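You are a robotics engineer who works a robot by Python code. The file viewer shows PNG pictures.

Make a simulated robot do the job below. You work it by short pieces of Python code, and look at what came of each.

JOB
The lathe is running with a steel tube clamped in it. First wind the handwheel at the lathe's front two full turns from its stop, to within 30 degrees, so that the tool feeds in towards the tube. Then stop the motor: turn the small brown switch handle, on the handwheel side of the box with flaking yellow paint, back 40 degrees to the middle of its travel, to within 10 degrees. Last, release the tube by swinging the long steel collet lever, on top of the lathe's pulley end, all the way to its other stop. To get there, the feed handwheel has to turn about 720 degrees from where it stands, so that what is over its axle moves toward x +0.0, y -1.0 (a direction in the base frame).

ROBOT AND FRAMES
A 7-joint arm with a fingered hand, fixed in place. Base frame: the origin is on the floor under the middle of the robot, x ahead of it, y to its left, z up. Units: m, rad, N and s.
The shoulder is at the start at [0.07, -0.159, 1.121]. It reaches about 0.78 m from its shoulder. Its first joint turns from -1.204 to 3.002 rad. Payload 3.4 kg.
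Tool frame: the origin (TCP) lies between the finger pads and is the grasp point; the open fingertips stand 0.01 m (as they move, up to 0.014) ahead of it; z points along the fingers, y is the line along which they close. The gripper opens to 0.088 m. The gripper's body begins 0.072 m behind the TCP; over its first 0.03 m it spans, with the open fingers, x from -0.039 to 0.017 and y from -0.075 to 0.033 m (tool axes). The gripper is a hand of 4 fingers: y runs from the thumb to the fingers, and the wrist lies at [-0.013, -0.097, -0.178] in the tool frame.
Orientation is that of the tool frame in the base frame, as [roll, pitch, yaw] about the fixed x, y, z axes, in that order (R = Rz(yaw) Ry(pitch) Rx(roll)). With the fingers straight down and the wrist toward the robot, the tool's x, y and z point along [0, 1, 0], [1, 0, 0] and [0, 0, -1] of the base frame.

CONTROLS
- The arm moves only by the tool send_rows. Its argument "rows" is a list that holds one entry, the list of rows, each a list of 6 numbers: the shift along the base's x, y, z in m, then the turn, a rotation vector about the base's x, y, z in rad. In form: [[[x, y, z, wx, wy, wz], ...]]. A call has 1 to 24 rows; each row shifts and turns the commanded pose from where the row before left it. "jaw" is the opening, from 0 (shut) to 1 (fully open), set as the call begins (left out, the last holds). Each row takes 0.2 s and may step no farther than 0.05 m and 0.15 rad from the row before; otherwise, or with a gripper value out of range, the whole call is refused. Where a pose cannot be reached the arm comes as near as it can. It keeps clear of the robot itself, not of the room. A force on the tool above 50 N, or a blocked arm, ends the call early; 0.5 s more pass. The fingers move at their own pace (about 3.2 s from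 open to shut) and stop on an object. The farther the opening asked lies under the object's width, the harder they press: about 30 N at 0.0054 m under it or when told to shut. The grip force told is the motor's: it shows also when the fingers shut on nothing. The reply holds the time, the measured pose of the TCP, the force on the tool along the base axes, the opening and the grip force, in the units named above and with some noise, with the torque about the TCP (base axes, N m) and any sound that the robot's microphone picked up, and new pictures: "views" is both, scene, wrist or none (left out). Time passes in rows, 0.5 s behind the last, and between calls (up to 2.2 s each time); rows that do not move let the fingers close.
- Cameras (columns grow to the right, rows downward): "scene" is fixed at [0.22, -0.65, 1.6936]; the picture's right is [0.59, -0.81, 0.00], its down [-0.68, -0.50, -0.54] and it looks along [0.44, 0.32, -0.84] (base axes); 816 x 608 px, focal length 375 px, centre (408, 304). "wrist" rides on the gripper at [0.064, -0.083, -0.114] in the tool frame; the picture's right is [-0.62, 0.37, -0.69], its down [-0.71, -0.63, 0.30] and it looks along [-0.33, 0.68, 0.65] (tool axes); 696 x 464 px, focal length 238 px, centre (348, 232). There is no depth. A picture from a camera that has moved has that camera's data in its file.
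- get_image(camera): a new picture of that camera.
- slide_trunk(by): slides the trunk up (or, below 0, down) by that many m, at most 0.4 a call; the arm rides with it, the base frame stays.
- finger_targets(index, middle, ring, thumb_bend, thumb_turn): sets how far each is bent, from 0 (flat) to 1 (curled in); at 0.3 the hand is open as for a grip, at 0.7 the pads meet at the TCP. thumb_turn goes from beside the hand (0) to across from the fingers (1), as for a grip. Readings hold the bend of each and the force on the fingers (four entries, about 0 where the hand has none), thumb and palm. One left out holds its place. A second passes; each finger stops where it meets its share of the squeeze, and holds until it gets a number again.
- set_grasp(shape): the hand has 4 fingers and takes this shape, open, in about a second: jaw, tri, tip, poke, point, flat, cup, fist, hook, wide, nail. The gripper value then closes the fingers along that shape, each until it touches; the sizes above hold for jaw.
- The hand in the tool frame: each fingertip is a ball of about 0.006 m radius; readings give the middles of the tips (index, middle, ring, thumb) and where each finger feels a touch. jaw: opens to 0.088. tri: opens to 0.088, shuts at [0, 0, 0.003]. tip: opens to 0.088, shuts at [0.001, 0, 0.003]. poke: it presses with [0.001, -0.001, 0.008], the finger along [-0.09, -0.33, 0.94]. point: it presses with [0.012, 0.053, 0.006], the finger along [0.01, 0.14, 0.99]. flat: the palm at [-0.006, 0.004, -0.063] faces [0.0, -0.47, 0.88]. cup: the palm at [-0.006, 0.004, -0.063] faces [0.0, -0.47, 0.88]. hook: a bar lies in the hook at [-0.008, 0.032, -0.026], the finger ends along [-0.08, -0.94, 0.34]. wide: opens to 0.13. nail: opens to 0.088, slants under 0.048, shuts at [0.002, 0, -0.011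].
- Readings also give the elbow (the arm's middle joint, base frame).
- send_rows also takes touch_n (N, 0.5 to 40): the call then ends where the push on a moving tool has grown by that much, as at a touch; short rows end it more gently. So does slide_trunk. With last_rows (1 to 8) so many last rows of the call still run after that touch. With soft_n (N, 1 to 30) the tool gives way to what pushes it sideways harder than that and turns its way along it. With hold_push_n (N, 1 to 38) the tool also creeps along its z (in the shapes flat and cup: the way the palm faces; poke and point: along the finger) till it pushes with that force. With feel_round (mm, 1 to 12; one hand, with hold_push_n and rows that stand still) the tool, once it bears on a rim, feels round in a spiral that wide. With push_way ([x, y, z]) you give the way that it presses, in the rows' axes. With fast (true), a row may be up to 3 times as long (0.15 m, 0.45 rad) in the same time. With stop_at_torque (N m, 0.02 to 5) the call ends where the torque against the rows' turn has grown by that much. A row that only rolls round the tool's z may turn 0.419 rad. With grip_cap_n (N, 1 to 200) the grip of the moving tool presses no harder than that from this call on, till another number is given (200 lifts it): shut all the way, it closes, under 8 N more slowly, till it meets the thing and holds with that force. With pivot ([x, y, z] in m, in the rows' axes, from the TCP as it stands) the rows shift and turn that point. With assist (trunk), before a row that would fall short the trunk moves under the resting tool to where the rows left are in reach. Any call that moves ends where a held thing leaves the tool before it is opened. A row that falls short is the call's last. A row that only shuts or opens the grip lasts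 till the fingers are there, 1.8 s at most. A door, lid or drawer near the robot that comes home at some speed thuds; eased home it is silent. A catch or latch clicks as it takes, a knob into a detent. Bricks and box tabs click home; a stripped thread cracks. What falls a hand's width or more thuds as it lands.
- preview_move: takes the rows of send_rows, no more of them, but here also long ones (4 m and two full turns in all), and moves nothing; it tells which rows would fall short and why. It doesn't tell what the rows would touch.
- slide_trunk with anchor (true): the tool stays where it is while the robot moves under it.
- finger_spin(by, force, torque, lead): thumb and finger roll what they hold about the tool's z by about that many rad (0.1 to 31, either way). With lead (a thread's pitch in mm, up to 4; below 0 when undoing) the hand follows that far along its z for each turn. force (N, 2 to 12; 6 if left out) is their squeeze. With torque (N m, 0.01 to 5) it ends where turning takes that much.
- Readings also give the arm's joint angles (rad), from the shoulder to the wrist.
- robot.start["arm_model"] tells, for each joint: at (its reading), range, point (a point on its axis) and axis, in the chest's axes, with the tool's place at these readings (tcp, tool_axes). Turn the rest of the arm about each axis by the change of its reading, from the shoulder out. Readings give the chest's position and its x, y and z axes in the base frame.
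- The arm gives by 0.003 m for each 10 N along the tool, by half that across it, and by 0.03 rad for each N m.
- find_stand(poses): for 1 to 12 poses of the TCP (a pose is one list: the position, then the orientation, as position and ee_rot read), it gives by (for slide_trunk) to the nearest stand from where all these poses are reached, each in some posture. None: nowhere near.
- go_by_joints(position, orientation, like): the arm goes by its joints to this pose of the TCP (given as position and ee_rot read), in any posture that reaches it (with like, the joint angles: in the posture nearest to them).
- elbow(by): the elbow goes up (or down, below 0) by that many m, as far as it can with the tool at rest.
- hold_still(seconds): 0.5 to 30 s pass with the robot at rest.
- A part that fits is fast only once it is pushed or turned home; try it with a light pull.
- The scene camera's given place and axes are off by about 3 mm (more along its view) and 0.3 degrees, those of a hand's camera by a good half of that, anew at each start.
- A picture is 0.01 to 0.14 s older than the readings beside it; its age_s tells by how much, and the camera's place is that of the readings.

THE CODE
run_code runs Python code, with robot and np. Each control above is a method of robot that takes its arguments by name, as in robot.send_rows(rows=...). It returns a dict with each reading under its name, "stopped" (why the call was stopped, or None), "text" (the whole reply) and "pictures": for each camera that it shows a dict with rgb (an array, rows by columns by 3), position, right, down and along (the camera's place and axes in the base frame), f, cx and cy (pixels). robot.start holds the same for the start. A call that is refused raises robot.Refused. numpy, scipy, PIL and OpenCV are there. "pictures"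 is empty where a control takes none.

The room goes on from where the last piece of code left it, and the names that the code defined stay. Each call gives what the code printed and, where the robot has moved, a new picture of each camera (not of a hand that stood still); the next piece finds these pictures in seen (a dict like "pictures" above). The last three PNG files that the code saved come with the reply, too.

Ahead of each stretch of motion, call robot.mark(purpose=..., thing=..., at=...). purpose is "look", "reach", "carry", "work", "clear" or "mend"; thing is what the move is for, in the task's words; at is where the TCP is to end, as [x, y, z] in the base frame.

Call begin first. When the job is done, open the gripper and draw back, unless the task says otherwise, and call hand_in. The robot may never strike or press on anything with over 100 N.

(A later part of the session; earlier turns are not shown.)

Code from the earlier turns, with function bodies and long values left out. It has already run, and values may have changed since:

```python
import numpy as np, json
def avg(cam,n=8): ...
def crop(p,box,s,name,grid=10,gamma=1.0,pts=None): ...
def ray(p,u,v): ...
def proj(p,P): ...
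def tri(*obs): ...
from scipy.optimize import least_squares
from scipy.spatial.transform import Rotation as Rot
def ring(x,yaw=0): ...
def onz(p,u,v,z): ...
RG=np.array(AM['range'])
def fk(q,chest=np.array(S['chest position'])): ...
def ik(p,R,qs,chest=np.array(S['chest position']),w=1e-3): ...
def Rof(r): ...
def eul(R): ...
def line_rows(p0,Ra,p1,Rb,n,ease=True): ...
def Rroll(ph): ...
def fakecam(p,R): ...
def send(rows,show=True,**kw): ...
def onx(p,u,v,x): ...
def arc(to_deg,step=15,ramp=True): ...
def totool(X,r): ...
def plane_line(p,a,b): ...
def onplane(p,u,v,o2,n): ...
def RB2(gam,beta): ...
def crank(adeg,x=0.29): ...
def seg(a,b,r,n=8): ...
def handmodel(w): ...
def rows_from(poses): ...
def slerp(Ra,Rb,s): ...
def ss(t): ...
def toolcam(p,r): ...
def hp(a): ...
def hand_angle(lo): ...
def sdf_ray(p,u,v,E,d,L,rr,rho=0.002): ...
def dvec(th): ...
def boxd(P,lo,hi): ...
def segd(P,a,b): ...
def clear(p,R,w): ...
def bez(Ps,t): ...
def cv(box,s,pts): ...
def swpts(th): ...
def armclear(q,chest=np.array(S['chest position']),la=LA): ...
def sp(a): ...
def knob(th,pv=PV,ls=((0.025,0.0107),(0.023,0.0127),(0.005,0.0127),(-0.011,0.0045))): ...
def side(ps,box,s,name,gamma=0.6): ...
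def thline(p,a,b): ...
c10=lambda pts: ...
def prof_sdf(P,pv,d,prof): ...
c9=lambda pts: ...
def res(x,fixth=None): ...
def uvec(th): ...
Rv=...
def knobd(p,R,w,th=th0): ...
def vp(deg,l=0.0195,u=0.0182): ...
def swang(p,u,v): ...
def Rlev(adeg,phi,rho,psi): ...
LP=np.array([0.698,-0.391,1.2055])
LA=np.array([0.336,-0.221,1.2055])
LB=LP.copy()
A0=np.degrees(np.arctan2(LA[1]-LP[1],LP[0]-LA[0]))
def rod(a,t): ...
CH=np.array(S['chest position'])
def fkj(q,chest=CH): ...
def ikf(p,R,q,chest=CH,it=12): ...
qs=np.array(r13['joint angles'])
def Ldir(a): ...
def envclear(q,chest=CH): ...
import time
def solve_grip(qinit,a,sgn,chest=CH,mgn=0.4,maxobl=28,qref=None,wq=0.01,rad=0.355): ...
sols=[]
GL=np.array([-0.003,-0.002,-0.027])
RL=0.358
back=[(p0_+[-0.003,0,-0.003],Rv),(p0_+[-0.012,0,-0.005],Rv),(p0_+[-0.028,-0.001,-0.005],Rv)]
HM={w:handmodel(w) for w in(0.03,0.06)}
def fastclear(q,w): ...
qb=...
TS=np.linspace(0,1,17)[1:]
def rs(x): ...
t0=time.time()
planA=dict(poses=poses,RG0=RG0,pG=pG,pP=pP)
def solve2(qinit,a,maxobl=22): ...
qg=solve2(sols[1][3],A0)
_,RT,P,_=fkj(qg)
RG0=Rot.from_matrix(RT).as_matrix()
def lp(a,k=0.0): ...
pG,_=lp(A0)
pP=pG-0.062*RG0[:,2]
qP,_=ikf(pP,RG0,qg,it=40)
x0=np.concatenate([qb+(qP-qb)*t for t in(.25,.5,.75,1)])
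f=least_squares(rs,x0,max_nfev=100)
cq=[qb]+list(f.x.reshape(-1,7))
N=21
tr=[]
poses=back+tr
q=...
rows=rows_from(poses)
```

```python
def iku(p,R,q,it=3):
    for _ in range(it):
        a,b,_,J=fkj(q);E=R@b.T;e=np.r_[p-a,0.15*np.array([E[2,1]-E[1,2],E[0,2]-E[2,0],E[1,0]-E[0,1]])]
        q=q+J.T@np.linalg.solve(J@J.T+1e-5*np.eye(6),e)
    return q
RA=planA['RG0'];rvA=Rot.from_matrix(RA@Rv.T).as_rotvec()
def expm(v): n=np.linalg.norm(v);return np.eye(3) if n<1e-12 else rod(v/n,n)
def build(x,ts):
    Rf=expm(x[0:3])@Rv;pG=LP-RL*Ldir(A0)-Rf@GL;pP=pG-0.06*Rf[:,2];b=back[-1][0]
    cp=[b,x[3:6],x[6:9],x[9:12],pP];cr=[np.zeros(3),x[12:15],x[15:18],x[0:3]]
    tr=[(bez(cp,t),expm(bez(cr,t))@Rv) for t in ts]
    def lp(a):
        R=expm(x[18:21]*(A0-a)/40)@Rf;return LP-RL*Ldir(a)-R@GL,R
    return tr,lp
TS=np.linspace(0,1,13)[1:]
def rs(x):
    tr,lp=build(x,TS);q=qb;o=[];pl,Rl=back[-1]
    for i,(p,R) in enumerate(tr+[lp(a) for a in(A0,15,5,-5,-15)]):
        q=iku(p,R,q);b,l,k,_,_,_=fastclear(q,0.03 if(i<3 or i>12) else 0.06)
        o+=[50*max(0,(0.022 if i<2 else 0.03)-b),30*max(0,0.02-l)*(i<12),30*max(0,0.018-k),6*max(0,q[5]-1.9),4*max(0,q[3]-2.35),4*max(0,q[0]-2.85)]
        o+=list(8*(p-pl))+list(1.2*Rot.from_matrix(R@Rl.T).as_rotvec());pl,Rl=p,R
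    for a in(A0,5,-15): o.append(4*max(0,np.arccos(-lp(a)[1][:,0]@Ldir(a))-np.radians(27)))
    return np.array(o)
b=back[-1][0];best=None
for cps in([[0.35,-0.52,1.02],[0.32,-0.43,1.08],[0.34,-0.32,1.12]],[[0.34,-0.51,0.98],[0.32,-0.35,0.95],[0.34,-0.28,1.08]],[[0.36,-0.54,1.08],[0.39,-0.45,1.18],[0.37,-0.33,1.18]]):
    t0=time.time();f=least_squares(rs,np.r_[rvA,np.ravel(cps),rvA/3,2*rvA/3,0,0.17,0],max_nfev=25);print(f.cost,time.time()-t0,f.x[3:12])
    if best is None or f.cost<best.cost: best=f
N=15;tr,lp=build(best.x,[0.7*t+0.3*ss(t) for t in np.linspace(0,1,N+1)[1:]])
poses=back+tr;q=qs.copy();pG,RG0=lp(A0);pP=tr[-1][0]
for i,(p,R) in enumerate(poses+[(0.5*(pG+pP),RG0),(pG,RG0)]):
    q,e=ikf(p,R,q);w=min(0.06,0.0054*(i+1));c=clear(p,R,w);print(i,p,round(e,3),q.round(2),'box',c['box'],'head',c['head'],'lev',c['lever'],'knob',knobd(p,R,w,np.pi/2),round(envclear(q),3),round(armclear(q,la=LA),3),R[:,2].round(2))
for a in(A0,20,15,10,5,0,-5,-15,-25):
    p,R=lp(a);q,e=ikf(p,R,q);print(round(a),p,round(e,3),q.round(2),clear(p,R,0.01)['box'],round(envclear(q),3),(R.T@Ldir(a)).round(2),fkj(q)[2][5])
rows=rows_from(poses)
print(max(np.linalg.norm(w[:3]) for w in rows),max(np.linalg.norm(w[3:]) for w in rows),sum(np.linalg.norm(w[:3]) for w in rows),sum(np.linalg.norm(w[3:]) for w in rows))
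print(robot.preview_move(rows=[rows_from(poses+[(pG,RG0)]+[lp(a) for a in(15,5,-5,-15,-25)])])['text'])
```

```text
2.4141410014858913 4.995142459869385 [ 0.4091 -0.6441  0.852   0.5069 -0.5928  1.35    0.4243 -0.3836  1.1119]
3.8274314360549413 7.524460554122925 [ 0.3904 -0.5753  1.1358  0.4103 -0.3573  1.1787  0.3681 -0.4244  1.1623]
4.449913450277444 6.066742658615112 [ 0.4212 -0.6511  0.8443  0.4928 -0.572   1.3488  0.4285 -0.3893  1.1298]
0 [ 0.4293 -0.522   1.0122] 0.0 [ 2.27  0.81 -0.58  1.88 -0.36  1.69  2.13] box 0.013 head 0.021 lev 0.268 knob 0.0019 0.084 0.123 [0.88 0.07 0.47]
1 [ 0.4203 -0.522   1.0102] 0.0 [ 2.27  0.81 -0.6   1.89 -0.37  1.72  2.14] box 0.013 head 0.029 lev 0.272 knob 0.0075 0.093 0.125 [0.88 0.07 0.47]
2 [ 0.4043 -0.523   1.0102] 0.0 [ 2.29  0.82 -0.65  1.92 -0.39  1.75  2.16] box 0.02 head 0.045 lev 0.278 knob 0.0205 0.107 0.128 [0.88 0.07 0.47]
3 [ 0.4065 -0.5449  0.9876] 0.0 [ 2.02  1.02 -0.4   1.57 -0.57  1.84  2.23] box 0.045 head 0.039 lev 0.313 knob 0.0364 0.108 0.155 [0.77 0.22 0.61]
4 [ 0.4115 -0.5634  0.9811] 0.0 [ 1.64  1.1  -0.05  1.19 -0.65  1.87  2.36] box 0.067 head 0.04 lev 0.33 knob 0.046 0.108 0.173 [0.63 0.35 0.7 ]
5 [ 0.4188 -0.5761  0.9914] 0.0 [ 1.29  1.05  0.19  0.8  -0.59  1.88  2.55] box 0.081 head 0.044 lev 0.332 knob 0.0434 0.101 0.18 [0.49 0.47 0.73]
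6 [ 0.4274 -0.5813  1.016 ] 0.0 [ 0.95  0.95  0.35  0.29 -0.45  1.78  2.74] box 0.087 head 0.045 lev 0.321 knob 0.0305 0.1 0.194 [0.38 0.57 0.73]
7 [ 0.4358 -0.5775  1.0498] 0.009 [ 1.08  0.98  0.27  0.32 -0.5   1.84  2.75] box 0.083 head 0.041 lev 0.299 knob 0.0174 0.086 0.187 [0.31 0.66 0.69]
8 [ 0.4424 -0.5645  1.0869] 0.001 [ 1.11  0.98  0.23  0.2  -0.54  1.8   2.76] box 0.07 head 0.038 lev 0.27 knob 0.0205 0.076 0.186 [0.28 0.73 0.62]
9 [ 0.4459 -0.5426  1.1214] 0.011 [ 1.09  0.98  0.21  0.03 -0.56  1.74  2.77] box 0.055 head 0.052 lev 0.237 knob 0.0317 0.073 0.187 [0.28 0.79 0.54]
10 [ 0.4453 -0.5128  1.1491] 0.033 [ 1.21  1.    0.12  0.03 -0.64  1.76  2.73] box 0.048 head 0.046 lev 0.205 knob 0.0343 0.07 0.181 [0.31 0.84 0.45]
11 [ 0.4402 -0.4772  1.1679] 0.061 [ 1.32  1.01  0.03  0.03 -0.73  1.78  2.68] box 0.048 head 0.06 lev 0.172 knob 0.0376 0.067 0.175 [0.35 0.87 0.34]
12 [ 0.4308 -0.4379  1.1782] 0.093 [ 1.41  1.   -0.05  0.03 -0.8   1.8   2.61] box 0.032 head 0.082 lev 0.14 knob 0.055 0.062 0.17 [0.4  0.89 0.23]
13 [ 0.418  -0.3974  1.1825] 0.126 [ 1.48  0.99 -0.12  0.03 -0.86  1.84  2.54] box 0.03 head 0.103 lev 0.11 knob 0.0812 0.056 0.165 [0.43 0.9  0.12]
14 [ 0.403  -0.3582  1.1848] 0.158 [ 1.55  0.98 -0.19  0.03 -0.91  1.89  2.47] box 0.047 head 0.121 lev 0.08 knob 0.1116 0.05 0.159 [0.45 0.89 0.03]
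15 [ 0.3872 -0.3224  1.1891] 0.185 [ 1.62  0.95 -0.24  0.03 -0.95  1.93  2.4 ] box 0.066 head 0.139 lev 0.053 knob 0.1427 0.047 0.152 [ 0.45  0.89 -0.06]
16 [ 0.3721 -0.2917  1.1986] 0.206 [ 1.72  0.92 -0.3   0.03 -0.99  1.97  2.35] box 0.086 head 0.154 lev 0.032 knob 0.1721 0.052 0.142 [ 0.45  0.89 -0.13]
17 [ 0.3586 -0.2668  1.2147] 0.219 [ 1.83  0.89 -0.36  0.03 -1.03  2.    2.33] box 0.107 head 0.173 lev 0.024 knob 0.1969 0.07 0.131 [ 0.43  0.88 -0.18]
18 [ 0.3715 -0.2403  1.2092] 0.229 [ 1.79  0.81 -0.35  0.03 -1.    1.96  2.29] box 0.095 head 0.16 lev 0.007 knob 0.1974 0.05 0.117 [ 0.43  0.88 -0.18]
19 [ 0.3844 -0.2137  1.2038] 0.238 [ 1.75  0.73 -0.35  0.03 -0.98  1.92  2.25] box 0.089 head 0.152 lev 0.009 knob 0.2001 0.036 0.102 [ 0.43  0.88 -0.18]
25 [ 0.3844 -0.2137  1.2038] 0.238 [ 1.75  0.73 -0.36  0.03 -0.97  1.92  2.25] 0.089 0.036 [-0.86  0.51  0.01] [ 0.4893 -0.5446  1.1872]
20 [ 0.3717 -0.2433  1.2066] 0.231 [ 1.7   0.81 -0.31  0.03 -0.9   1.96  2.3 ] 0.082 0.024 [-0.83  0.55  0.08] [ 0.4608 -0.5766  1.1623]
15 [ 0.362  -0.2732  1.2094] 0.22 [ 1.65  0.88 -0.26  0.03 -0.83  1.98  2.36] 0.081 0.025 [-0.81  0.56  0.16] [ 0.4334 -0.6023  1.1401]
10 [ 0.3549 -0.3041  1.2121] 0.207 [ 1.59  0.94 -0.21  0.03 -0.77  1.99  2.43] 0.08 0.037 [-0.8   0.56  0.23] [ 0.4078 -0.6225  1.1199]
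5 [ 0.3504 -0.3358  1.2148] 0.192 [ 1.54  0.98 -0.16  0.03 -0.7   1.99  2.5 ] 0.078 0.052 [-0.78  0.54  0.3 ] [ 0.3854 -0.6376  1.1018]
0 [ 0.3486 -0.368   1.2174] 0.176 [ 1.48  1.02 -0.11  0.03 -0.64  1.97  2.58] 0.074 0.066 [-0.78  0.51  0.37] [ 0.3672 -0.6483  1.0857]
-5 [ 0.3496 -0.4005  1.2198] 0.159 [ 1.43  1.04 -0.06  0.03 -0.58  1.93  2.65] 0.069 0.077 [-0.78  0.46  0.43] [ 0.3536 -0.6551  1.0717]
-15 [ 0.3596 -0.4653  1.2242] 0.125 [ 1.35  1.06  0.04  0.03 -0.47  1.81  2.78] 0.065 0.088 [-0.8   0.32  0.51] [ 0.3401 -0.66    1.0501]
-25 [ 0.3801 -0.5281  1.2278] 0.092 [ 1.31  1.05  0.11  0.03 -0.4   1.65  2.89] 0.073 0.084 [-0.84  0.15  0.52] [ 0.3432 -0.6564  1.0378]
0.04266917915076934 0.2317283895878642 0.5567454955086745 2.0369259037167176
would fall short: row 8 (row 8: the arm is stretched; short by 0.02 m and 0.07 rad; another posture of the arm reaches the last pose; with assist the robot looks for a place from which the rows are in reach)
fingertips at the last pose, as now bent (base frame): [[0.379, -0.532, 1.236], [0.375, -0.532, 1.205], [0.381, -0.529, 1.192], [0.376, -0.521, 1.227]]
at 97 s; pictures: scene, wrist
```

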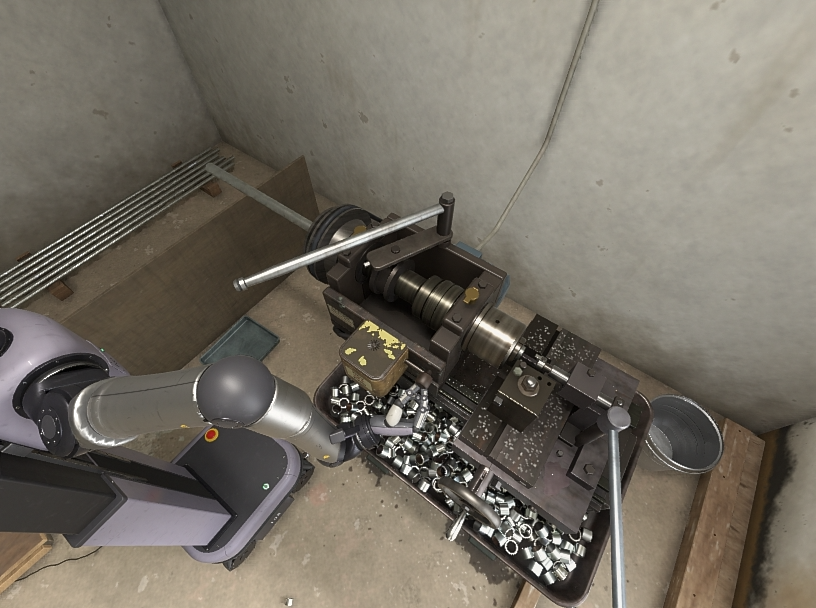

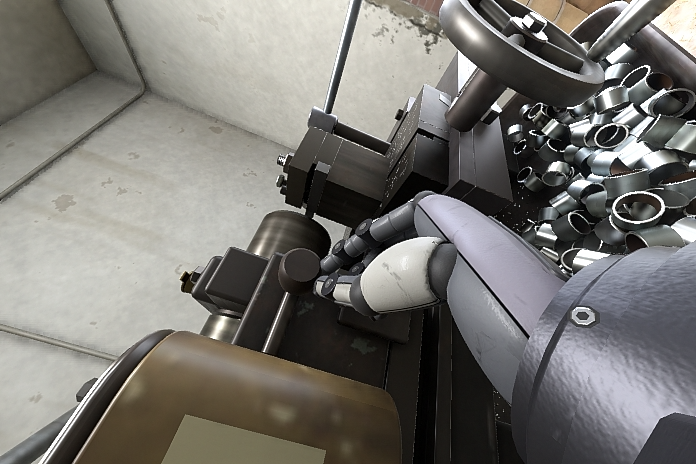

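```python
RG0=planA['RG0']
def lp(a,k=0.25,tilt=0.35):
    R=Rot.from_rotvec([0,np.radians(tilt*min(A0-a,30)),0]).as_matrix()@Rot.from_rotvec([0,0,np.radians(k*max(0,5-a))]).as_matrix()@RG0
    return LP-RL*Ldir(a)-R@GL,R
pG,_=lp(A0)
for tiltP in(0,8):
  RP=Rot.from_rotvec([0,np.radians(tiltP),0]).as_matrix()@RG0;pP=LP-RL*Ldir(A0)-RP@GL-0.06*RP[:,2]
  for end in([0.40,-0.523,1.01],[0.36,-0.525,1.015],[0.335,-0.52,1.02],[0.34,-0.52,1.06]):
    qe=qb.copy()
    for t in np.linspace(0,1,6): qe,_=ikf(back[-1][0]+(np.array(end)-back[-1][0])*t,Rv,qe)
    for q1 in(2.5,2.8):
        qP,e=ikf(pP,RP,np.array([q1,1.65,2.75-q1,2.12,-1.8,1.6,0.95]),it=40)
        c=[fastclear(qe+(qP-qe)*t,0.06) for t in np.linspace(0,1,25)]
        print(tiltP,end,qe.round(2),qP.round(2),'box',round(min(x[0] for x in c),3),'lev',round(min(x[1] for x in c),3),'knob',round(min(x[2] for x in c),3),[c[i][3].round(2) for i in(6,12,18)])
```

```text
0 [0.4, -0.523, 1.01] [ 2.29  0.82 -0.66  1.93 -0.4   1.76  2.16] [ 2.48  1.71  0.27  2.12 -1.87  1.58  0.94] box -0.039 lev 0.024 knob 0.026 [array([ 0.43, -0.43,  0.99]), array([ 0.45, -0.35,  1.04]), array([ 0.42, -0.29,  1.12])]
0 [0.4, -0.523, 1.01] [ 2.29  0.82 -0.66  1.93 -0.4   1.76  2.16] [ 2.49  1.71  0.26  2.12 -1.88  1.57  0.94] box -0.039 lev 0.024 knob 0.026 [array([ 0.43, -0.43,  0.99]), array([ 0.45, -0.35,  1.04]), array([ 0.42, -0.29,  1.12])]
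0 [0.36, -0.525, 1.015] [ 2.33  0.83 -0.79  2.01 -0.44  1.85  2.22] [ 2.48  1.71  0.27  2.12 -1.87  1.58  0.94] box -0.038 lev 0.024 knob 0.045 [array([ 0.41, -0.43,  0.99]), array([ 0.43, -0.35,  1.03]), array([ 0.41, -0.29,  1.11])]
0 [0.36, -0.525, 1.015] [ 2.33  0.83 -0.79  2.01 -0.44  1.85  2.22] [ 2.49  1.71  0.26  2.12 -1.88  1.57  0.94] box -0.038 lev 0.024 knob 0.045 [array([ 0.41, -0.43,  0.99]), array([ 0.43, -0.35,  1.03]), array([ 0.41, -0.29,  1.11])]
0 [0.335, -0.52, 1.02] [ 2.35  0.82 -0.87  2.07 -0.47  1.92  2.24] [ 2.48  1.71  0.27  2.12 -1.87  1.58  0.94] box -0.035 lev 0.023 knob 0.059 [array([ 0.39, -0.43,  0.99]), array([ 0.42, -0.34,  1.03]), array([ 0.41, -0.29,  1.11])]
0 [0.335, -0.52, 1.02] [ 2.35  0.82 -0.87  2.07 -0.47  1.92  2.24] [ 2.49  1.71  0.26  2.12 -1.88  1.57  0.94] box -0.035 lev 0.023 knob 0.059 [array([ 0.39, -0.43,  0.99]), array([ 0.42, -0.34,  1.03]), array([ 0.41, -0.29,  1.11])]
0 [0.34, -0.52, 1.06] [ 2.46  0.7  -0.97  2.14 -0.46  1.86  2.3 ] [ 2.48  1.71  0.27  2.12 -1.87  1.58  0.94] box -0.037 lev 0.021 knob 0.04 [array([ 0.4 , -0.42,  1.01]), array([ 0.42, -0.33,  1.04]), array([ 0.41, -0.28,  1.12])]
0 [0.34, -0.52, 1.06] [ 2.46  0.7  -0.97  2.14 -0.46  1.86  2.3 ] [ 2.49  1.71  0.26  2.12 -1.88  1.57  0.94] box -0.037 lev 0.021 knob 0.04 [array([ 0.4 , -0.42,  1.01]), array([ 0.42, -0.33,  1.04]), array([ 0.41, -0.28,  1.12])]
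8 [0.4, -0.523, 1.01] [ 2.29  0.82 -0.66  1.93 -0.4   1.76  2.16] [ 2.39  1.95  0.46  2.23 -1.95  1.26  1.02] box -0.018 lev 0.023 knob 0.034 [array([ 0.43, -0.42,  0.97]), array([ 0.45, -0.33,  1.02]), array([ 0.42, -0.28,  1.11])]
8 [0.4, -0.523, 1.01] [ 2.29  0.82 -0.66  1.93 -0.4   1.76  2.16] [ 2.4   1.96  0.45  2.23 -1.95  1.25  1.02] box -0.018 lev 0.023 knob 0.034 [array([ 0.43, -0.42,  0.97]), array([ 0.45, -0.33,  1.02]), array([ 0.42, -0.28,  1.11])]
8 [0.36, -0.525, 1.015] [ 2.33  0.83 -0.79  2.01 -0.44  1.85  2.22] [ 2.39  1.95  0.46  2.23 -1.95  1.26  1.02] box -0.014 lev 0.022 knob 0.058 [array([ 0.41, -0.42,  0.96]), array([ 0.43, -0.33,  1.01]), array([ 0.41, -0.28,  1.11])]
8 [0.36, -0.525, 1.015] [ 2.33  0.83 -0.79  2.01 -0.44  1.85  2.22] [ 2.4   1.96  0.45  2.23 -1.95  1.25  1.02] box -0.014 lev 0.022 knob 0.058 [array([ 0.41, -0.42,  0.96]), array([ 0.43, -0.33,  1.01]), array([ 0.41, -0.28,  1.11])]
8 [0.335, -0.52, 1.02] [ 2.35  0.82 -0.87  2.07 -0.47  1.92  2.24] [ 2.39  1.95  0.46  2.23 -1.95  1.26  1.02] box -0.01 lev 0.022 knob 0.074 [array([ 0.39, -0.42,  0.96]), array([ 0.42, -0.32,  1.01]), array([ 0.41, -0.27,  1.11])]
8 [0.335, -0.52, 1.02] [ 2.35  0.82 -0.87  2.07 -0.47  1.92  2.24] [ 2.4   1.96  0.45  2.23 -1.95  1.25  1.02] box -0.01 lev 0.022 knob 0.074 [array([ 0.39, -0.42,  0.96]), array([ 0.42, -0.32,  1.01]), array([ 0.41, -0.27,  1.11])]
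8 [0.34, -0.52, 1.06] [ 2.46  0.7  -0.97  2.14 -0.46  1.86  2.3 ] [ 2.39  1.95  0.46  2.23 -1.95  1.26  1.02] box -0.006 lev 0.019 knob 0.051 [array([ 0.4 , -0.41,  0.98]), array([ 0.43, -0.31,  1.02]), array([ 0.41, -0.26,  1.11])]
8 [0.34, -0.52, 1.06] [ 2.46  0.7  -0.97  2.14 -0.46  1.86  2.3 ] [ 2.4   1.96  0.45  2.23 -1.95  1.25  1.02] box -0.006 lev 0.019 knob 0.051 [array([ 0.4 , -0.41,  0.98]), array([ 0.43, -0.31,  1.02]), array([ 0.41, -0.26,  1.11])]
at 97 s; pictures: none, as the robot has not moved
```

```python
res_=[]
def mk(tilt,roll,z1,y2,z2,pw,N=16):
    Rf=Rot.from_rotvec([0,np.radians(tilt),0]).as_matrix()@Rot.from_rotvec(np.radians(roll)*Ldir(A0)).as_matrix()@planA['RG0']
    pG=LP-RL*Ldir(A0)-Rf@GL;pP=pG-0.06*Rf[:,2]
    ctrl=[back[-1][0],[0.32,-0.525,z1],[0.32,y2,z2],pP-np.array([0.02,0.03,0.07]),pP];tr=[]
    for t in np.linspace(0,1,N+1)[1:]:
        s=0.75*t+0.25*ss(t);tr.append((bez(ctrl,s),slerp(Rv,Rf,s**pw)))
    return tr,Rf,pG
t0=time.time()
for tilt in(6,12):
 for roll in(0,12):
  for z1,y2,z2 in((1.0,-0.33,1.02),(0.99,-0.30,0.98),(0.97,-0.30,0.94),(1.01,-0.36,1.07)):
   for pw in(1.0,1.4):
    tr,Rf,pG=mk(tilt,roll,z1,y2,z2,pw);q=qb.copy();Qs=[];E=[];B=[]
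    for p,R in tr+[(0.5*(pG+tr[-1][0]),Rf),(pG,Rf)]:
        q,e=ikf(p,R,q);Qs.append(q);E.append(e);B.append(fastclear(q,0.06)[:2])
    Qs=np.array(Qs);B=np.array(B)
    print(tilt,roll,z1,y2,z2,pw,'err',round(max(E),3),'max q',Qs.max(0)[[0,3,5]].round(2),'n6',(Qs[:,5]>1.99).sum(),'step',np.abs(np.diff(Qs,axis=0)).max().round(2),'box',B[:,0].min().round(3),'lev',B[:-2,1].min().round(3),'minz',round(min(p[2] for p,_ in tr),3),q.round(1),'obl',np.degrees(np.arccos(-Rf[:,0]@Ldir(A0))).round())
```

```text
6 0 1.0 -0.33 1.02 1.0 err 0.032 max q [2.97 2.28 2.01] n6 10 step 0.23 box 0.011 lev 0.024 minz 1.008 [ 2.9  1.4 -0.2  2.3 -1.6  1.7  0.8] obl 26.0
6 0 1.0 -0.33 1.02 1.4 err 0.027 max q [2.97 2.29 2.01] n6 9 step 0.2 box 0.011 lev 0.024 minz 1.008 [ 2.9  1.4 -0.2  2.3 -1.6  1.7  0.8] obl 26.0
6 0 0.99 -0.3 0.98 1.0 err 0.013 max q [2.97 2.28 2.01] n6 9 step 0.22 box 0.01 lev 0.024 minz 1.0 [ 2.9  1.4 -0.2  2.3 -1.6  1.7  0.8] obl 26.0
6 0 0.99 -0.3 0.98 1.4 err 0.022 max q [2.97 2.28 2.01] n6 9 step 0.24 box 0.01 lev 0.024 minz 1.0 [ 2.9  1.4 -0.2  2.3 -1.6  1.7  0.8] obl 26.0
6 0 0.97 -0.3 0.94 1.0 err 0.001 max q [2.97 2.28 2.01] n6 8 step 0.25 box 0.01 lev 0.024 minz 0.984 [ 2.9  1.4 -0.2  2.3 -1.6  1.7  0.8] obl 26.0
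6 0 0.97 -0.3 0.94 1.4 err 0.0 max q [2.97 2.28 2.01] n6 8 step 0.25 box 0.01 lev 0.024 minz 0.984 [ 2.9  1.4 -0.2  2.3 -1.6  1.7  0.8] obl 26.0
6 0 1.01 -0.36 1.07 1.0 err 0.085 max q [2.97 2.28 2.01] n6 10 step 0.28 box 0.011 lev 0.024 minz 1.011 [ 2.9  1.4 -0.2  2.3 -1.6  1.7  0.8] obl 26.0
6 0 1.01 -0.36 1.07 1.4 err 0.018 max q [2.97 2.29 2.01] n6 10 step 0.25 box 0.008 lev 0.024 minz 1.011 [ 2.9  1.4 -0.2  2.3 -1.6  1.7  0.8] obl 26.0
6 12 1.0 -0.33 1.02 1.0 err 0.123 max q [2.97 2.29 2.01] n6 9 step 0.44 box 0.006 lev 0.025 minz 1.008 [ 3.   1.9 -0.1  2.3 -1.7  1.4  0.7] obl 25.0
6 12 1.0 -0.33 1.02 1.4 err 0.103 max q [2.97 2.29 2.01] n6 8 step 0.44 box 0.011 lev 0.025 minz 1.008 [ 3.   1.9 -0.1  2.3 -1.7  1.4  0.7] obl 25.0
6 12 0.99 -0.3 0.98 1.0 err 0.077 max q [2.97 2.29 2.01] n6 7 step 1.2 box 0.01 lev 0.025 minz 1.0 [ 3.   1.9 -0.1  2.3 -1.7  1.3  0.7] obl 25.0
6 12 0.99 -0.3 0.98 1.4 err 0.074 max q [2.97 2.29 2.01] n6 8 step 0.44 box 0.01 lev 0.025 minz 1.0 [ 3.   1.9 -0.1  2.3 -1.7  1.4  0.7] obl 25.0
6 12 0.97 -0.3 0.94 1.0 err 0.032 max q [2.97 2.29 2.01] n6 5 step 0.44 box 0.01 lev 0.025 minz 0.984 [ 3.   1.9 -0.1  2.3 -1.7  1.3  0.7] obl 25.0
6 12 0.97 -0.3 0.94 1.4 err 0.032 max q [2.97 2.29 2.01] n6 7 step 0.54 box 0.01 lev 0.025 minz 0.984 [ 3.   1.9 -0.1  2.3 -1.7  1.3  0.7] obl 25.0
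6 12 1.01 -0.36 1.07 1.0 err 0.123 max q [2.97 2.29 2.01] n6 9 step 0.44 box -0.001 lev 0.025 minz 1.011 [ 3.   1.9 -0.1  2.3 -1.7  1.4  0.7] obl 25.0
6 12 1.01 -0.36 1.07 1.4 err 0.107 max q [2.97 2.32 2.01] n6 9 step 0.44 box 0.001 lev 0.025 minz 1.011 [ 3.   1.9 -0.1  2.3 -1.7  1.4  0.7] obl 25.0
12 0 1.0 -0.33 1.02 1.0 err 0.01 max q [2.97 2.34 2.01] n6 11 step 0.23 box 0.011 lev 0.025 minz 1.008 [ 2.9  1.1 -0.3  2.3 -1.4  1.8  0.8] obl 30.0
12 0 1.0 -0.33 1.02 1.4 err 0.009 max q [2.97 2.34 2.01] n6 10 step 0.18 box 0.011 lev 0.025 minz 1.008 [ 2.9  1.1 -0.3  2.3 -1.4  1.8  0.8] obl 30.0
12 0 0.99 -0.3 0.98 1.0 err 0.021 max q [2.97 2.34 2.01] n6 9 step 0.23 box 0.01 lev 0.025 minz 1.0 [ 2.9  1.1 -0.3  2.3 -1.4  1.8  0.8] obl 30.0
12 0 0.99 -0.3 0.98 1.4 err 0.016 max q [2.97 2.34 2.01] n6 8 step 0.22 box 0.01 lev 0.025 minz 1.0 [ 2.9  1.1 -0.3  2.3 -1.4  1.8  0.8] obl 30.0
12 0 0.97 -0.3 0.94 1.0 err 0.0 max q [2.97 2.34 2.01] n6 8 step 0.23 box 0.01 lev 0.025 minz 0.984 [ 2.9  1.1 -0.3  2.3 -1.4  1.8  0.8] obl 30.0
12 0 0.97 -0.3 0.94 1.4 err 0.0 max q [2.97 2.34 2.01] n6 8 step 0.24 box 0.01 lev 0.025 minz 0.984 [ 2.9  1.1 -0.3  2.3 -1.4  1.8  0.8] obl 30.0
12 0 1.01 -0.36 1.07 1.0 err 0.017 max q [2.97 2.34 2.01] n6 12 step 0.23 box 0.011 lev 0.025 minz 1.011 [ 2.9  1.1 -0.3  2.3 -1.4  1.8  0.8] obl 30.0
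12 0 1.01 -0.36 1.07 1.4 err 0.015 max q [2.97 2.34 2.01] n6 11 step 0.19 box 0.006 lev 0.025 minz 1.011 [ 2.9  1.1 -0.3  2.3 -1.4  1.8  0.8] obl 30.0
12 12 1.0 -0.33 1.02 1.0 err 0.098 max q [2.97 2.34 2.01] n6 9 step 0.47 box 0.011 lev 0.026 minz 1.008 [ 3.   2.  -0.   2.3 -1.7  1.2  0.7] obl 28.0
12 12 1.0 -0.33 1.02 1.4 err 0.055 max q [2.97 2.35 2.01] n6 9 step 0.47 box 0.011 lev 0.026 minz 1.008 [ 3.   2.  -0.   2.3 -1.7  1.2  0.7] obl 28.0
12 12 0.99 -0.3 0.98 1.0 err 0.041 max q [2.97 2.34 2.01] n6 9 step 0.47 box 0.01 lev 0.026 minz 1.0 [ 3.   2.  -0.   2.3 -1.7  1.2  0.7] obl 28.0
12 12 0.99 -0.3 0.98 1.4 err 0.044 max q [2.97 2.34 2.01] n6 8 step 0.47 box 0.01 lev 0.026 minz 1.0 [ 3.   2.  -0.   2.3 -1.7  1.2  0.7] obl 28.0
12 12 0.97 -0.3 0.94 1.0 err 0.003 max q [2.86 2.33 2.01] n6 8 step 0.4 box 0.01 lev 0.026 minz 0.984 [ 2.5  1.3  0.2  2.3 -1.4  1.8  0.7] obl 28.0
12 12 0.97 -0.3 0.94 1.4 err 0.003 max q [2.97 2.34 2.01] n6 8 step 0.47 box 0.01 lev 0.026 minz 0.984 [ 3.   2.  -0.   2.3 -1.7  1.2  0.7] obl 28.0
12 12 1.01 -0.36 1.07 1.0 err 0.112 max q [2.97 2.34 2.01] n6 10 step 0.47 box 0.008 lev 0.026 minz 1.011 [ 3.   2.  -0.   2.3 -1.7  1.2  0.7] obl 28.0
12 12 1.01 -0.36 1.07 1.4 err 0.096 max q [2.97 2.36 2.01] n6 9 step 0.47 box 0.003 lev 0.026 minz 1.011 [ 3.   2.  -0.   2.3 -1.7  1.2  0.7] obl 28.0
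at 97 s; pictures: none, as the robot has not moved
```

```python
from scipy.interpolate import CubicSpline
RG0=Rot.from_rotvec([0,np.radians(7),0]).as_matrix()@planA['RG0']
def lp(a):
    R=Rot.from_rotvec([0,0,np.radians(0.25*max(0,5-a))]).as_matrix()@Rot.from_rotvec([0,np.radians(0.12*min(A0-a,30)),0]).as_matrix()@RG0
    return LP-RL*Ldir(a)-R@GL,R
pG,_=lp(A0);pP=pG-0.06*RG0[:,2]
WP=np.array([back[-1][0],(0.362,-0.518,0.995),(0.333,-0.48,0.968),(0.324,-0.41,0.950),(0.326,-0.342,0.968),(0.332,-0.297,1.03),(0.342,-0.276,1.11),pP])
sl=np.r_[0,np.cumsum(np.linalg.norm(np.diff(WP,axis=0),axis=1))];cs_=CubicSpline(sl/sl[-1],WP);N=22
tr=[(cs_(s),slerp(Rv,RG0,s**1.45)) for s in [0.6*t+0.2*ss(t)+0.2*np.sin(t*np.pi/2) for t in np.linspace(0,1,N+1)[1:]]]
q=qb.copy()
for p,R in tr+[(0.5*(pG+pP),RG0)]+[lp(a) for a in(A0,20,15,10,5,0,-5,-15,-25)]:
    q,e=ikf(p,R,q);b,l,k,_,_,_=fastclear(q,0.06);P=fkj(q)[2];c=clear(p,R,0.06);print(p,round(e,3),q.round(2),'box',round(b,3),'lev',round(l,3),'tray',c['tray'],'armlev',round(armclear(q,la=LA),2),P[5].round(2))
rows=rows_from(back+tr);print(max(np.linalg.norm(w[:3]) for w in rows),max(np.linalg.norm(w[3:]) for w in rows))
print(robot.preview_move(rows=[rows_from(back[-1:]+tr+[(pG,RG0)])])['text'])
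print(robot.preview_move(rows=[rows_from(back[-1:]+tr[1::2]+[lp(a) for a in(A0,20,15,10,5,0,-5,-15,-25)])])['text'])
```

```text
[ 0.3828 -0.5247  1.005 ] 0.0 [ 2.27  0.85 -0.68  1.94 -0.42  1.82  2.17] box 0.017 lev 0.207 tray 0.108 armlev 0.13 [ 0.21 -0.44  0.93]
[ 0.3641 -0.5192  0.9963] 0.0 [ 2.24  0.89 -0.69  1.95 -0.45  1.89  2.16] box 0.027 lev 0.219 tray 0.103 armlev 0.14 [ 0.2  -0.44  0.92]
[ 0.3488 -0.5071  0.9852] 0.0 [ 2.18  0.94 -0.65  1.96 -0.48  1.98  2.13] box 0.04 lev 0.23 tray 0.096 armlev 0.15 [ 0.18 -0.43  0.9 ]
[ 0.3372 -0.4898  0.9734] 0.0 [ 2.25  1.09 -0.62  1.97 -0.66  2.    1.95] box 0.052 lev 0.253 tray 0.088 armlev 0.17 [ 0.17 -0.41  0.88]
[ 0.3296 -0.4691  0.9629] 0.0 [ 2.3   1.23 -0.59  1.98 -0.83  2.01  1.79] box 0.056 lev 0.272 tray 0.081 armlev 0.19 [ 0.17 -0.4   0.86]
[ 0.3256 -0.446   0.955 ] 0.0 [ 2.34  1.37 -0.55  1.98 -0.99  2.    1.63] box 0.053 lev 0.288 tray 0.073 armlev 0.21 [ 0.17 -0.38  0.85]
[ 0.3242 -0.4214  0.9507] 0.0 [ 2.3   1.48 -0.45  1.99 -1.14  1.98  1.49] box 0.054 lev 0.284 tray 0.066 armlev 0.22 [ 0.17 -0.36  0.84]
[ 0.324  -0.3957  0.9504] 0.0 [ 2.3   1.61 -0.37  2.   -1.3   1.93  1.36] box 0.052 lev 0.274 tray 0.061 armlev 0.23 [ 0.17 -0.34  0.83]
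[ 0.3246 -0.3704  0.9549] 0.0 [ 2.35  1.72 -0.36  2.02 -1.44  1.87  1.25] box 0.048 lev 0.262 tray 0.058 armlev 0.24 [ 0.18 -0.32  0.83]
[ 0.3256 -0.3473  0.9646] 0.0 [ 2.4   1.78 -0.37  2.05 -1.54  1.85  1.16] box 0.039 lev 0.247 tray 0.057 armlev 0.24 [ 0.18 -0.3   0.83]
[ 0.3272 -0.328   0.9798] 0.0 [ 2.43  1.79 -0.37  2.09 -1.61  1.84  1.08] box 0.029 lev 0.229 tray 0.061 armlev 0.24 [ 0.19 -0.29  0.84]
[ 0.329  -0.3128  0.9991] 0.0 [ 2.45  1.77 -0.36  2.13 -1.65  1.85  1.01] box 0.031 lev 0.208 tray 0.066 armlev 0.24 [ 0.2  -0.29  0.85]
[ 0.3311 -0.3011  1.0207] 0.0 [ 2.45  1.72 -0.33  2.17 -1.66  1.87  0.96] box 0.035 lev 0.182 tray 0.072 armlev 0.23 [ 0.21 -0.28  0.86]
[ 0.3333 -0.2922  1.0427] 0.0 [ 2.44  1.64 -0.3   2.21 -1.66  1.9   0.91] box 0.039 lev 0.157 tray 0.075 armlev 0.23 [ 0.21 -0.28  0.88]
[ 0.3356 -0.2855  1.0644] 0.0 [ 2.43  1.53 -0.28  2.23 -1.64  1.97  0.88] box 0.042 lev 0.133 tray 0.08 armlev 0.22 [ 0.22 -0.29  0.89]
[ 0.3383 -0.2806  1.0854] 0.0 [ 2.56  1.44 -0.38  2.25 -1.62  2.01  0.86] box 0.043 lev 0.111 tray 0.088 armlev 0.22 [ 0.24 -0.29  0.91]
[ 0.3412 -0.2768  1.1055] 0.0 [ 2.71  1.39 -0.48  2.26 -1.61  2.    0.85] box 0.045 lev 0.091 tray 0.098 armlev 0.21 [ 0.25 -0.29  0.93]
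[ 0.3446 -0.2737  1.1245] 0.0 [ 2.76  1.34 -0.48  2.27 -1.6   2.01  0.85] box 0.045 lev 0.073 tray 0.109 armlev 0.21 [ 0.26 -0.3   0.94]
[ 0.3484 -0.2709  1.1422] 0.0 [ 2.81  1.29 -0.48  2.26 -1.59  2.    0.86] box 0.044 lev 0.058 tray 0.122 armlev 0.19 [ 0.27 -0.31  0.96]
[ 0.3525 -0.2683  1.1586] 0.0 [ 2.84  1.24 -0.47  2.25 -1.57  2.    0.87] box 0.049 lev 0.044 tray 0.135 armlev 0.18 [ 0.28 -0.31  0.97]
[ 0.3567 -0.2656  1.1734] 0.0 [ 2.87  1.21 -0.45  2.24 -1.56  1.99  0.88] box 0.052 lev 0.032 tray 0.148 armlev 0.17 [ 0.29 -0.32  0.99]
[ 0.3611 -0.2629  1.1866] 0.0 [ 2.89  1.19 -0.42  2.22 -1.56  1.97  0.89] box 0.044 lev 0.024 tray 0.161 armlev 0.16 [ 0.3  -0.32  1.  ]
[ 0.3705 -0.242   1.2059] 0.0 [ 2.88  1.2  -0.31  2.26 -1.52  1.89  0.84] box 0.055 lev 0.009 tray 0.18 armlev 0.14 [ 0.31 -0.3   1.02]
[ 0.3799 -0.221   1.2252] 0.0 [ 2.84  1.21 -0.17  2.29 -1.47  1.8   0.78] box 0.065 lev 0.01 tray 0.199 armlev 0.11 [ 0.32 -0.28  1.04]
[ 0.3678 -0.2508  1.2252] 0.0 [ 2.97  1.07 -0.4   2.28 -1.41  1.95  0.91] box 0.051 lev -0.007 tray 0.2 armlev 0.12 [ 0.31 -0.31  1.04]
[ 0.3586 -0.2806  1.2251] 0.012 [ 2.97  1.03 -0.47  2.22 -1.39  2.01  1.01] box 0.034 lev 0.004 tray 0.201 armlev 0.14 [ 0.31 -0.33  1.04]
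[ 0.352  -0.3111  1.225 ] 0.027 [ 2.97  1.05 -0.5   2.12 -1.38  2.01  1.12] box 0.015 lev 0.026 tray 0.202 armlev 0.15 [ 0.31 -0.36  1.03]
[ 0.3482 -0.342   1.225 ] 0.037 [ 2.97  1.05 -0.54  2.01 -1.35  2.01  1.25] box 0.007 lev 0.052 tray 0.203 armlev 0.17 [ 0.32 -0.4   1.03]
[ 0.3466 -0.3731  1.2249] 0.04 [ 2.97  1.05 -0.59  1.89 -1.31  2.01  1.41] box 0.007 lev 0.082 tray 0.203 armlev 0.19 [ 0.32 -0.43  1.03]
[ 0.3478 -0.4041  1.2248] 0.036 [ 2.97  1.04 -0.64  1.78 -1.27  2.01  1.56] box 0.011 lev 0.115 tray 0.204 armlev 0.2 [ 0.32 -0.47  1.04]
[ 0.3578 -0.4653  1.2248] 0.012 [ 2.97  1.08 -0.7   1.56 -1.23  2.01  1.81] box 0.043 lev 0.176 tray 0.203 armlev 0.2 [ 0.3  -0.53  1.04]
[ 0.3784 -0.5237  1.2248] 0.0 [ 2.84  1.24 -0.5   1.22 -1.29  1.89  2.03] box 0.083 lev 0.222 tray 0.203 armlev 0.21 [ 0.32 -0.59  1.04]
0.02570593373381367 0.06559170425391145
every row is in reach
fingertips at the last pose, as now bent (base frame): [[0.376, -0.223, 1.233], [0.379, -0.23, 1.203], [0.388, -0.233, 1.192], [0.379, -0.214, 1.223]]
would fall short: row 15, 16, 17, 18, 19, 20, 21 (row 15: joint 1, 6 at its end (1 is at the shoulder); short by 0.024 m and 0.017 rad; another posture of the arm reaches the last pose; with assist the robot looks for a place from which the rows are in reach)
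fingertips at the last pose, as now bent (base frame): [[0.375, -0.526, 1.233], [0.377, -0.533, 1.202], [0.386, -0.535, 1.191], [0.376, -0.517, 1.222]]
at 97 s; pictures: scene, wrist
```

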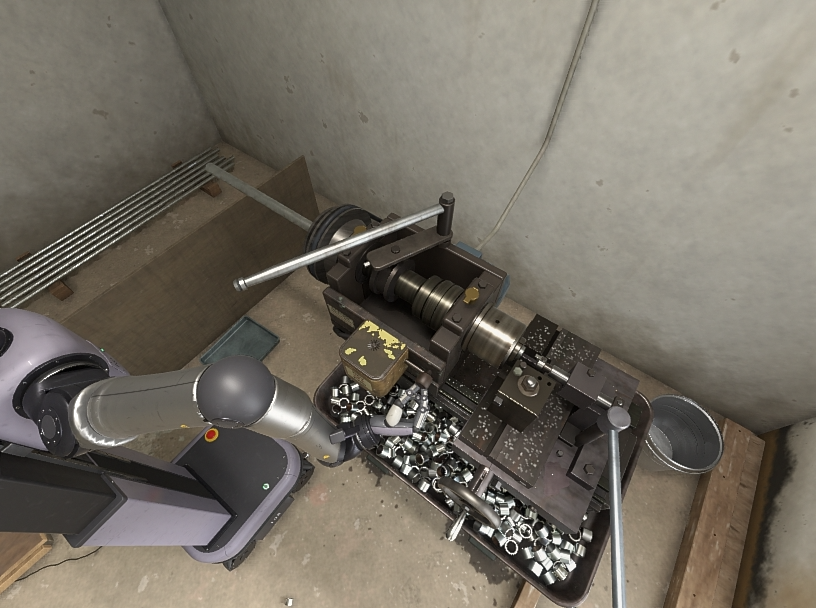

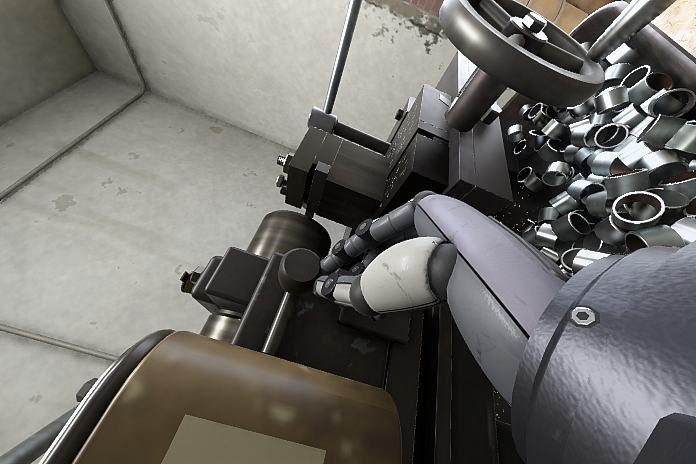

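```python
def chain(q,ps,dz=0):
    Qs=[];E=[]
    for p,R in ps:
        q,e=ikf(p,R,q,CH+[0,0,dz]);Qs.append(q);E.append(e)
    return np.array(Qs),max(E)
Qs,e=chain(qb,tr+[(0.5*(pG+pP),RG0),(pG,RG0)]);qg=Qs[-1]
def boxclear(p,R,q,dz=0):
    Hp,Hr=HM[0.03];P=fkj(q,CH+[0,0,dz])[2]
    X=np.r_[p+Hp@R.T,[p+R@np.array([0.069,-0.094,-0.124])],P[3]+(P[5]-P[3])*np.linspace(0.5,1,4)[:,None]];Hr=np.r_[Hr,0.022,[0.045]*4]
    return (boxd(X,[0.385,-0.468,0.98],[0.47,-0.368,1.076])-Hr).min()
out=[]
for kx in(-0.4,0,0.4,0.8):
 for ky in(0,0.3,0.6):
  for kz in(-0.4,0,0.4,0.8):
    ps=[]
    for a in(20,15,10,5,0,-5,-10,-15):
        R=expm(np.radians(np.array([kx,ky,kz])*min(A0-a,30)))@RG0;ps.append((LP-RL*Ldir(a)-R@GL,R,a))
    Qs,e=chain(qg,[x[:2] for x in ps])
    if e<0.002: out.append((Qs[:,5].max().round(2),Qs[:,0].max().round(2),Qs[:,3].max().round(2),kx,ky,kz,'box',round(min(boxclear(p,R,q) for (p,R,a),q in zip(ps,Qs)),3),'obl',max(np.degrees(np.arccos(-R[:,0]@Ldir(a))) for p,R,a in ps).round()))
for o_ in sorted(out)[:20]: print(*o_)
direct,_,_=mk(7,0,1.02,-0.38,1.08,1.2)
for dz in(-0.08,-0.14,-0.2):
    q=qb.copy()
    for z in np.linspace(0,dz,8): q,e=ikf(*back[-1],q,CH+[0,0,z])
    print('after trunk',q.round(2),fkj(q,CH+[0,0,dz])[2][3],round(armclear(q,CH+[0,0,dz],LA),3))
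    for nm,t_ in(('scoop',tr),('direct',direct)):
        ps=t_+[(0.5*(pG+pP),RG0)]+[lp(a) for a in(A0,20,15,10,5,0,-5,-15)];Qs,e=chain(q,ps,dz)
        print(dz,nm,round(e,3),Qs.min(0).round(2),Qs.max(0).round(2),round(min(armclear(x,CH+[0,0,dz],LA) for x in Qs[:-8]),3))
```

```text
after trunk [ 2.53  0.61 -0.85  2.07 -0.37  1.65  2.25] [ 0.2094 -0.3371  1.2092] 0.115
-0.08 scoop 0.077 [ 2.45  0.64 -1.11  1.6  -1.42  1.71  0.89] [ 2.97  1.4  -0.22  2.43 -0.41  2.01  2.27] 0.122
-0.08 direct 0.077 [ 2.54  0.62 -1.02  1.6  -1.25  1.71  0.99] [ 2.97  1.06 -0.22  2.34 -0.4   2.01  2.26] 0.119
after trunk [ 2.68  0.44 -0.95  2.13 -0.38  1.52  2.33] [ 0.1933 -0.301   1.1909] 0.108
-0.14 scoop 0.079 [ 2.63  0.1  -1.08  1.62 -1.22  1.59  0.93] [ 2.97  1.2  -0.23  2.5  -0.39  2.01  2.34] 0.075
-0.14 direct 0.079 [ 2.69  0.1  -1.05  1.62 -0.99  1.58  1.17] [ 2.97  0.84 -0.23  2.49 -0.39  2.01  2.34] 0.106
after trunk [ 2.79  0.29 -1.02  2.14 -0.41  1.37  2.42] [ 0.1727 -0.2632  1.1618] 0.118
-0.2 scoop 0.102 [ 2.31 -0.4  -1.4   1.56 -0.98  1.43  0.95] [ 2.97  1.02 -0.33  2.51  0.45  2.01  3.  ] 0.078
-0.2 direct 0.08 [ 2.31 -0.4  -1.4   1.56 -0.49  1.43  1.84] [ 2.97  0.3  -0.5   2.51  0.45  2.01  3.  ] 0.077
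at 97 s; pictures: none, as the robot has not moved
```

```python
out=[]
for tiltP in(7,12,17):
  RP=Rot.from_rotvec([0,np.radians(tiltP),0]).as_matrix()@planA['RG0']
  for bk in([0,0,0],[-0.02,0.005,-0.01]):
   pP_=LP-RL*Ldir(A0)-RP@GL-0.06*RP[:,2]+bk
   for seed in([2.4,1.95,0.45,2.23,-1.95,1.26,1.0],[2.4,1.7,0.4,2.23,-1.8,1.5,0.9],[2.0,1.9,0.85,2.23,-1.95,1.26,1.0]):
    qP,e=ik(pP_,RP,np.array(seed),w=3e-3)
    for end in([0.36,-0.525,1.0],[0.33,-0.51,1.0],[0.31,-0.48,1.0],[0.33,-0.48,0.975]):
        qe=qb.copy()
        for t in np.linspace(0,1,6): qe,_=ikf(back[-1][0]+(np.array(end)-back[-1][0])*t,Rv,qe)
        c=[fastclear(qe+(qP-qe)*t,0.06) for t in np.linspace(0,1,21)]
        hd=min(clear(x[3],x[4],0.06)['head'] for x in c[::2])
        out.append((min(x[0] for x in c),tiltP,bk,end,qe.round(2),qP.round(2),'lev',round(min(x[1] for x in c),3),'head',hd,[c[i][3].round(2) for i in(5,10,15)]))
out.sort(key=lambda x:-x[0])
for o_ in out[:25]: print(round(o_[0],3),*o_[1:])
```

```text
0.023 17 [-0.02, 0.005, -0.01] [0.33, -0.51, 1.0] [ 2.28  0.88 -0.8   2.06 -0.48  1.97  2.2 ] [ 2.17  2.15  0.67  2.39 -1.98  1.05  1.07] lev 0.031 head 0.02 [array([ 0.38, -0.4 ,  0.93]), array([ 0.41, -0.31,  0.99]), array([ 0.39, -0.27,  1.1 ])]
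0.023 17 [-0.02, 0.005, -0.01] [0.33, -0.51, 1.0] [ 2.28  0.88 -0.8   2.06 -0.48  1.97  2.2 ] [ 1.93  2.02  0.82  2.39 -1.88  1.21  1.01] lev 0.031 head 0.023 [array([ 0.38, -0.4 ,  0.93]), array([ 0.41, -0.31,  0.98]), array([ 0.39, -0.27,  1.09])]
0.023 17 [-0.02, 0.005, -0.01] [0.33, -0.51, 1.0] [ 2.28  0.88 -0.8   2.06 -0.48  1.97  2.2 ] [ 2.06  2.08  0.73  2.39 -1.93  1.13  1.04] lev 0.031 head 0.021 [array([ 0.38, -0.4 ,  0.93]), array([ 0.41, -0.31,  0.98]), array([ 0.39, -0.27,  1.09])]
0.018 17 [-0.02, 0.005, -0.01] [0.36, -0.525, 1.0] [ 2.27  0.87 -0.74  1.97 -0.45  1.86  2.2 ] [ 1.93  2.02  0.82  2.39 -1.88  1.21  1.01] lev 0.031 head 0.012 [array([ 0.4 , -0.41,  0.93]), array([ 0.42, -0.31,  0.98]), array([ 0.4 , -0.28,  1.09])]
0.018 17 [-0.02, 0.005, -0.01] [0.31, -0.48, 1.0] [ 2.46  0.98 -0.89  2.18 -0.66  2.    2.01] [ 1.93  2.02  0.82  2.39 -1.88  1.21  1.01] lev 0.031 head 0.032 [array([ 0.37, -0.37,  0.95]), array([ 0.4 , -0.29,  1.01]), array([ 0.38, -0.26,  1.1 ])]
0.017 17 [-0.02, 0.005, -0.01] [0.36, -0.525, 1.0] [ 2.27  0.87 -0.74  1.97 -0.45  1.86  2.2 ] [ 2.06  2.08  0.73  2.39 -1.93  1.13  1.04] lev 0.031 head 0.011 [array([ 0.4 , -0.41,  0.93]), array([ 0.42, -0.31,  0.98]), array([ 0.4 , -0.27,  1.09])]
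0.017 17 [-0.02, 0.005, -0.01] [0.36, -0.525, 1.0] [ 2.27  0.87 -0.74  1.97 -0.45  1.86  2.2 ] [ 2.17  2.15  0.67  2.39 -1.98  1.05  1.07] lev 0.031 head 0.01 [array([ 0.4 , -0.41,  0.93]), array([ 0.42, -0.31,  0.98]), array([ 0.4 , -0.27,  1.1 ])]
0.017 17 [0, 0, 0] [0.33, -0.51, 1.0] [ 2.28  0.88 -0.8   2.06 -0.48  1.97  2.2 ] [ 1.97  1.95  0.83  2.34 -1.81  1.19  1.  ] lev 0.025 head 0.008 [array([ 0.38, -0.4 ,  0.93]), array([ 0.42, -0.31,  0.99]), array([ 0.41, -0.27,  1.1 ])]
0.017 17 [-0.02, 0.005, -0.01] [0.31, -0.48, 1.0] [ 2.46  0.98 -0.89  2.18 -0.66  2.    2.01] [ 2.17  2.15  0.67  2.39 -1.98  1.05  1.07] lev 0.03 head 0.03 [array([ 0.37, -0.37,  0.95]), array([ 0.4 , -0.29,  1.02]), array([ 0.38, -0.26,  1.11])]
0.017 17 [-0.02, 0.005, -0.01] [0.31, -0.48, 1.0] [ 2.46  0.98 -0.89  2.18 -0.66  2.    2.01] [ 2.06  2.08  0.73  2.39 -1.93  1.13  1.04] lev 0.031 head 0.031 [array([ 0.37, -0.37,  0.95]), array([ 0.4 , -0.29,  1.01]), array([ 0.38, -0.26,  1.11])]
0.015 17 [0, 0, 0] [0.33, -0.51, 1.0] [ 2.28  0.88 -0.8   2.06 -0.48  1.97  2.2 ] [ 2.14  2.02  0.71  2.34 -1.87  1.1   1.03] lev 0.024 head 0.007 [array([ 0.38, -0.4 ,  0.93]), array([ 0.42, -0.31,  0.99]), array([ 0.41, -0.27,  1.1 ])]
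0.015 17 [0, 0, 0] [0.33, -0.51, 1.0] [ 2.28  0.88 -0.8   2.06 -0.48  1.97  2.2 ] [ 2.25  2.08  0.65  2.34 -1.92  1.03  1.06] lev 0.023 head 0.006 [array([ 0.38, -0.41,  0.94]), array([ 0.42, -0.31,  0.99]), array([ 0.41, -0.27,  1.1 ])]
0.013 12 [-0.02, 0.005, -0.01] [0.33, -0.51, 1.0] [ 2.28  0.88 -0.8   2.06 -0.48  1.97  2.2 ] [ 1.97  1.93  0.75  2.33 -1.89  1.33  0.98] lev 0.03 head 0.022 [array([ 0.38, -0.4 ,  0.94]), array([ 0.41, -0.31,  0.99]), array([ 0.39, -0.27,  1.09])]
0.011 17 [-0.02, 0.005, -0.01] [0.33, -0.48, 0.975] [ 2.27  1.   -0.69  2.09 -0.58  2.01  2.01] [ 1.93  2.02  0.82  2.39 -1.88  1.21  1.01] lev 0.031 head 0.028 [array([ 0.38, -0.38,  0.94]), array([ 0.4 , -0.31,  1.  ]), array([ 0.39, -0.28,  1.1 ])]
0.011 17 [-0.02, 0.005, -0.01] [0.33, -0.48, 0.975] [ 2.27  1.   -0.69  2.09 -0.58  2.01  2.01] [ 2.17  2.15  0.67  2.39 -1.98  1.05  1.07] lev 0.031 head 0.026 [array([ 0.38, -0.38,  0.94]), array([ 0.4 , -0.31,  1.01]), array([ 0.38, -0.27,  1.11])]
0.011 17 [0, 0, 0] [0.36, -0.525, 1.0] [ 2.27  0.87 -0.74  1.97 -0.45  1.86  2.2 ] [ 1.97  1.95  0.83  2.34 -1.81  1.19  1.  ] lev 0.025 head -0.003 [array([ 0.4 , -0.41,  0.93]), array([ 0.43, -0.32,  0.98]), array([ 0.42, -0.28,  1.09])]
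0.011 17 [0, 0, 0] [0.31, -0.48, 1.0] [ 2.46  0.98 -0.89  2.18 -0.66  2.    2.01] [ 1.97  1.95  0.83  2.34 -1.81  1.19  1.  ] lev 0.025 head 0.019 [array([ 0.37, -0.37,  0.96]), array([ 0.41, -0.29,  1.01]), array([ 0.4 , -0.27,  1.11])]
0.011 12 [-0.02, 0.005, -0.01] [0.33, -0.51, 1.0] [ 2.28  0.88 -0.8   2.06 -0.48  1.97  2.2 ] [ 2.13  2.01  0.64  2.33 -1.95  1.24  1.01] lev 0.03 head 0.021 [array([ 0.38, -0.4 ,  0.94]), array([ 0.41, -0.31,  0.99]), array([ 0.39, -0.27,  1.09])]
0.011 17 [-0.02, 0.005, -0.01] [0.33, -0.48, 0.975] [ 2.27  1.   -0.69  2.09 -0.58  2.01  2.01] [ 2.06  2.08  0.73  2.39 -1.93  1.13  1.04] lev 0.031 head 0.027 [array([ 0.38, -0.38,  0.94]), array([ 0.4 , -0.31,  1.  ]), array([ 0.38, -0.27,  1.1 ])]
0.01 12 [-0.02, 0.005, -0.01] [0.33, -0.51, 1.0] [ 2.28  0.88 -0.8   2.06 -0.48  1.97  2.2 ] [ 2.24  2.08  0.58  2.33 -2.    1.16  1.05] lev 0.03 head 0.02 [array([ 0.38, -0.41,  0.94]), array([ 0.41, -0.31,  0.99]), array([ 0.39, -0.27,  1.1 ])]
0.009 17 [0, 0, 0] [0.31, -0.48, 1.0] [ 2.46  0.98 -0.89  2.18 -0.66  2.    2.01] [ 2.14  2.02  0.71  2.34 -1.87  1.1   1.03] lev 0.023 head 0.017 [array([ 0.37, -0.37,  0.96]), array([ 0.41, -0.29,  1.02]), array([ 0.4 , -0.26,  1.11])]
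0.009 17 [0, 0, 0] [0.31, -0.48, 1.0] [ 2.46  0.98 -0.89  2.18 -0.66  2.    2.01] [ 2.25  2.08  0.65  2.34 -1.92  1.03  1.06] lev 0.021 head 0.017 [array([ 0.38, -0.37,  0.96]), array([ 0.41, -0.29,  1.02]), array([ 0.4 , -0.26,  1.12])]
0.009 17 [0, 0, 0] [0.36, -0.525, 1.0] [ 2.27  0.87 -0.74  1.97 -0.45  1.86  2.2 ] [ 2.14  2.02  0.71  2.34 -1.87  1.1   1.03] lev 0.025 head -0.004 [array([ 0.4 , -0.41,  0.93]), array([ 0.43, -0.32,  0.99]), array([ 0.42, -0.28,  1.1 ])]
0.008 17 [0, 0, 0] [0.36, -0.525, 1.0] [ 2.27  0.87 -0.74  1.97 -0.45  1.86  2.2 ] [ 2.25  2.08  0.65  2.34 -1.92  1.03  1.06] lev 0.024 head -0.004 [array([ 0.4 , -0.42,  0.93]), array([ 0.43, -0.32,  0.99]), array([ 0.41, -0.27,  1.1 ])]
0.007 12 [-0.02, 0.005, -0.01] [0.36, -0.525, 1.0] [ 2.27  0.87 -0.74  1.97 -0.45  1.86  2.2 ] [ 1.97  1.93  0.75  2.33 -1.89  1.33  0.98] lev 0.03 head 0.011 [array([ 0.4 , -0.41,  0.94]), array([ 0.42, -0.32,  0.99]), array([ 0.4 , -0.28,  1.09])]
at 97 s; pictures: none, as the robot has not moved
```

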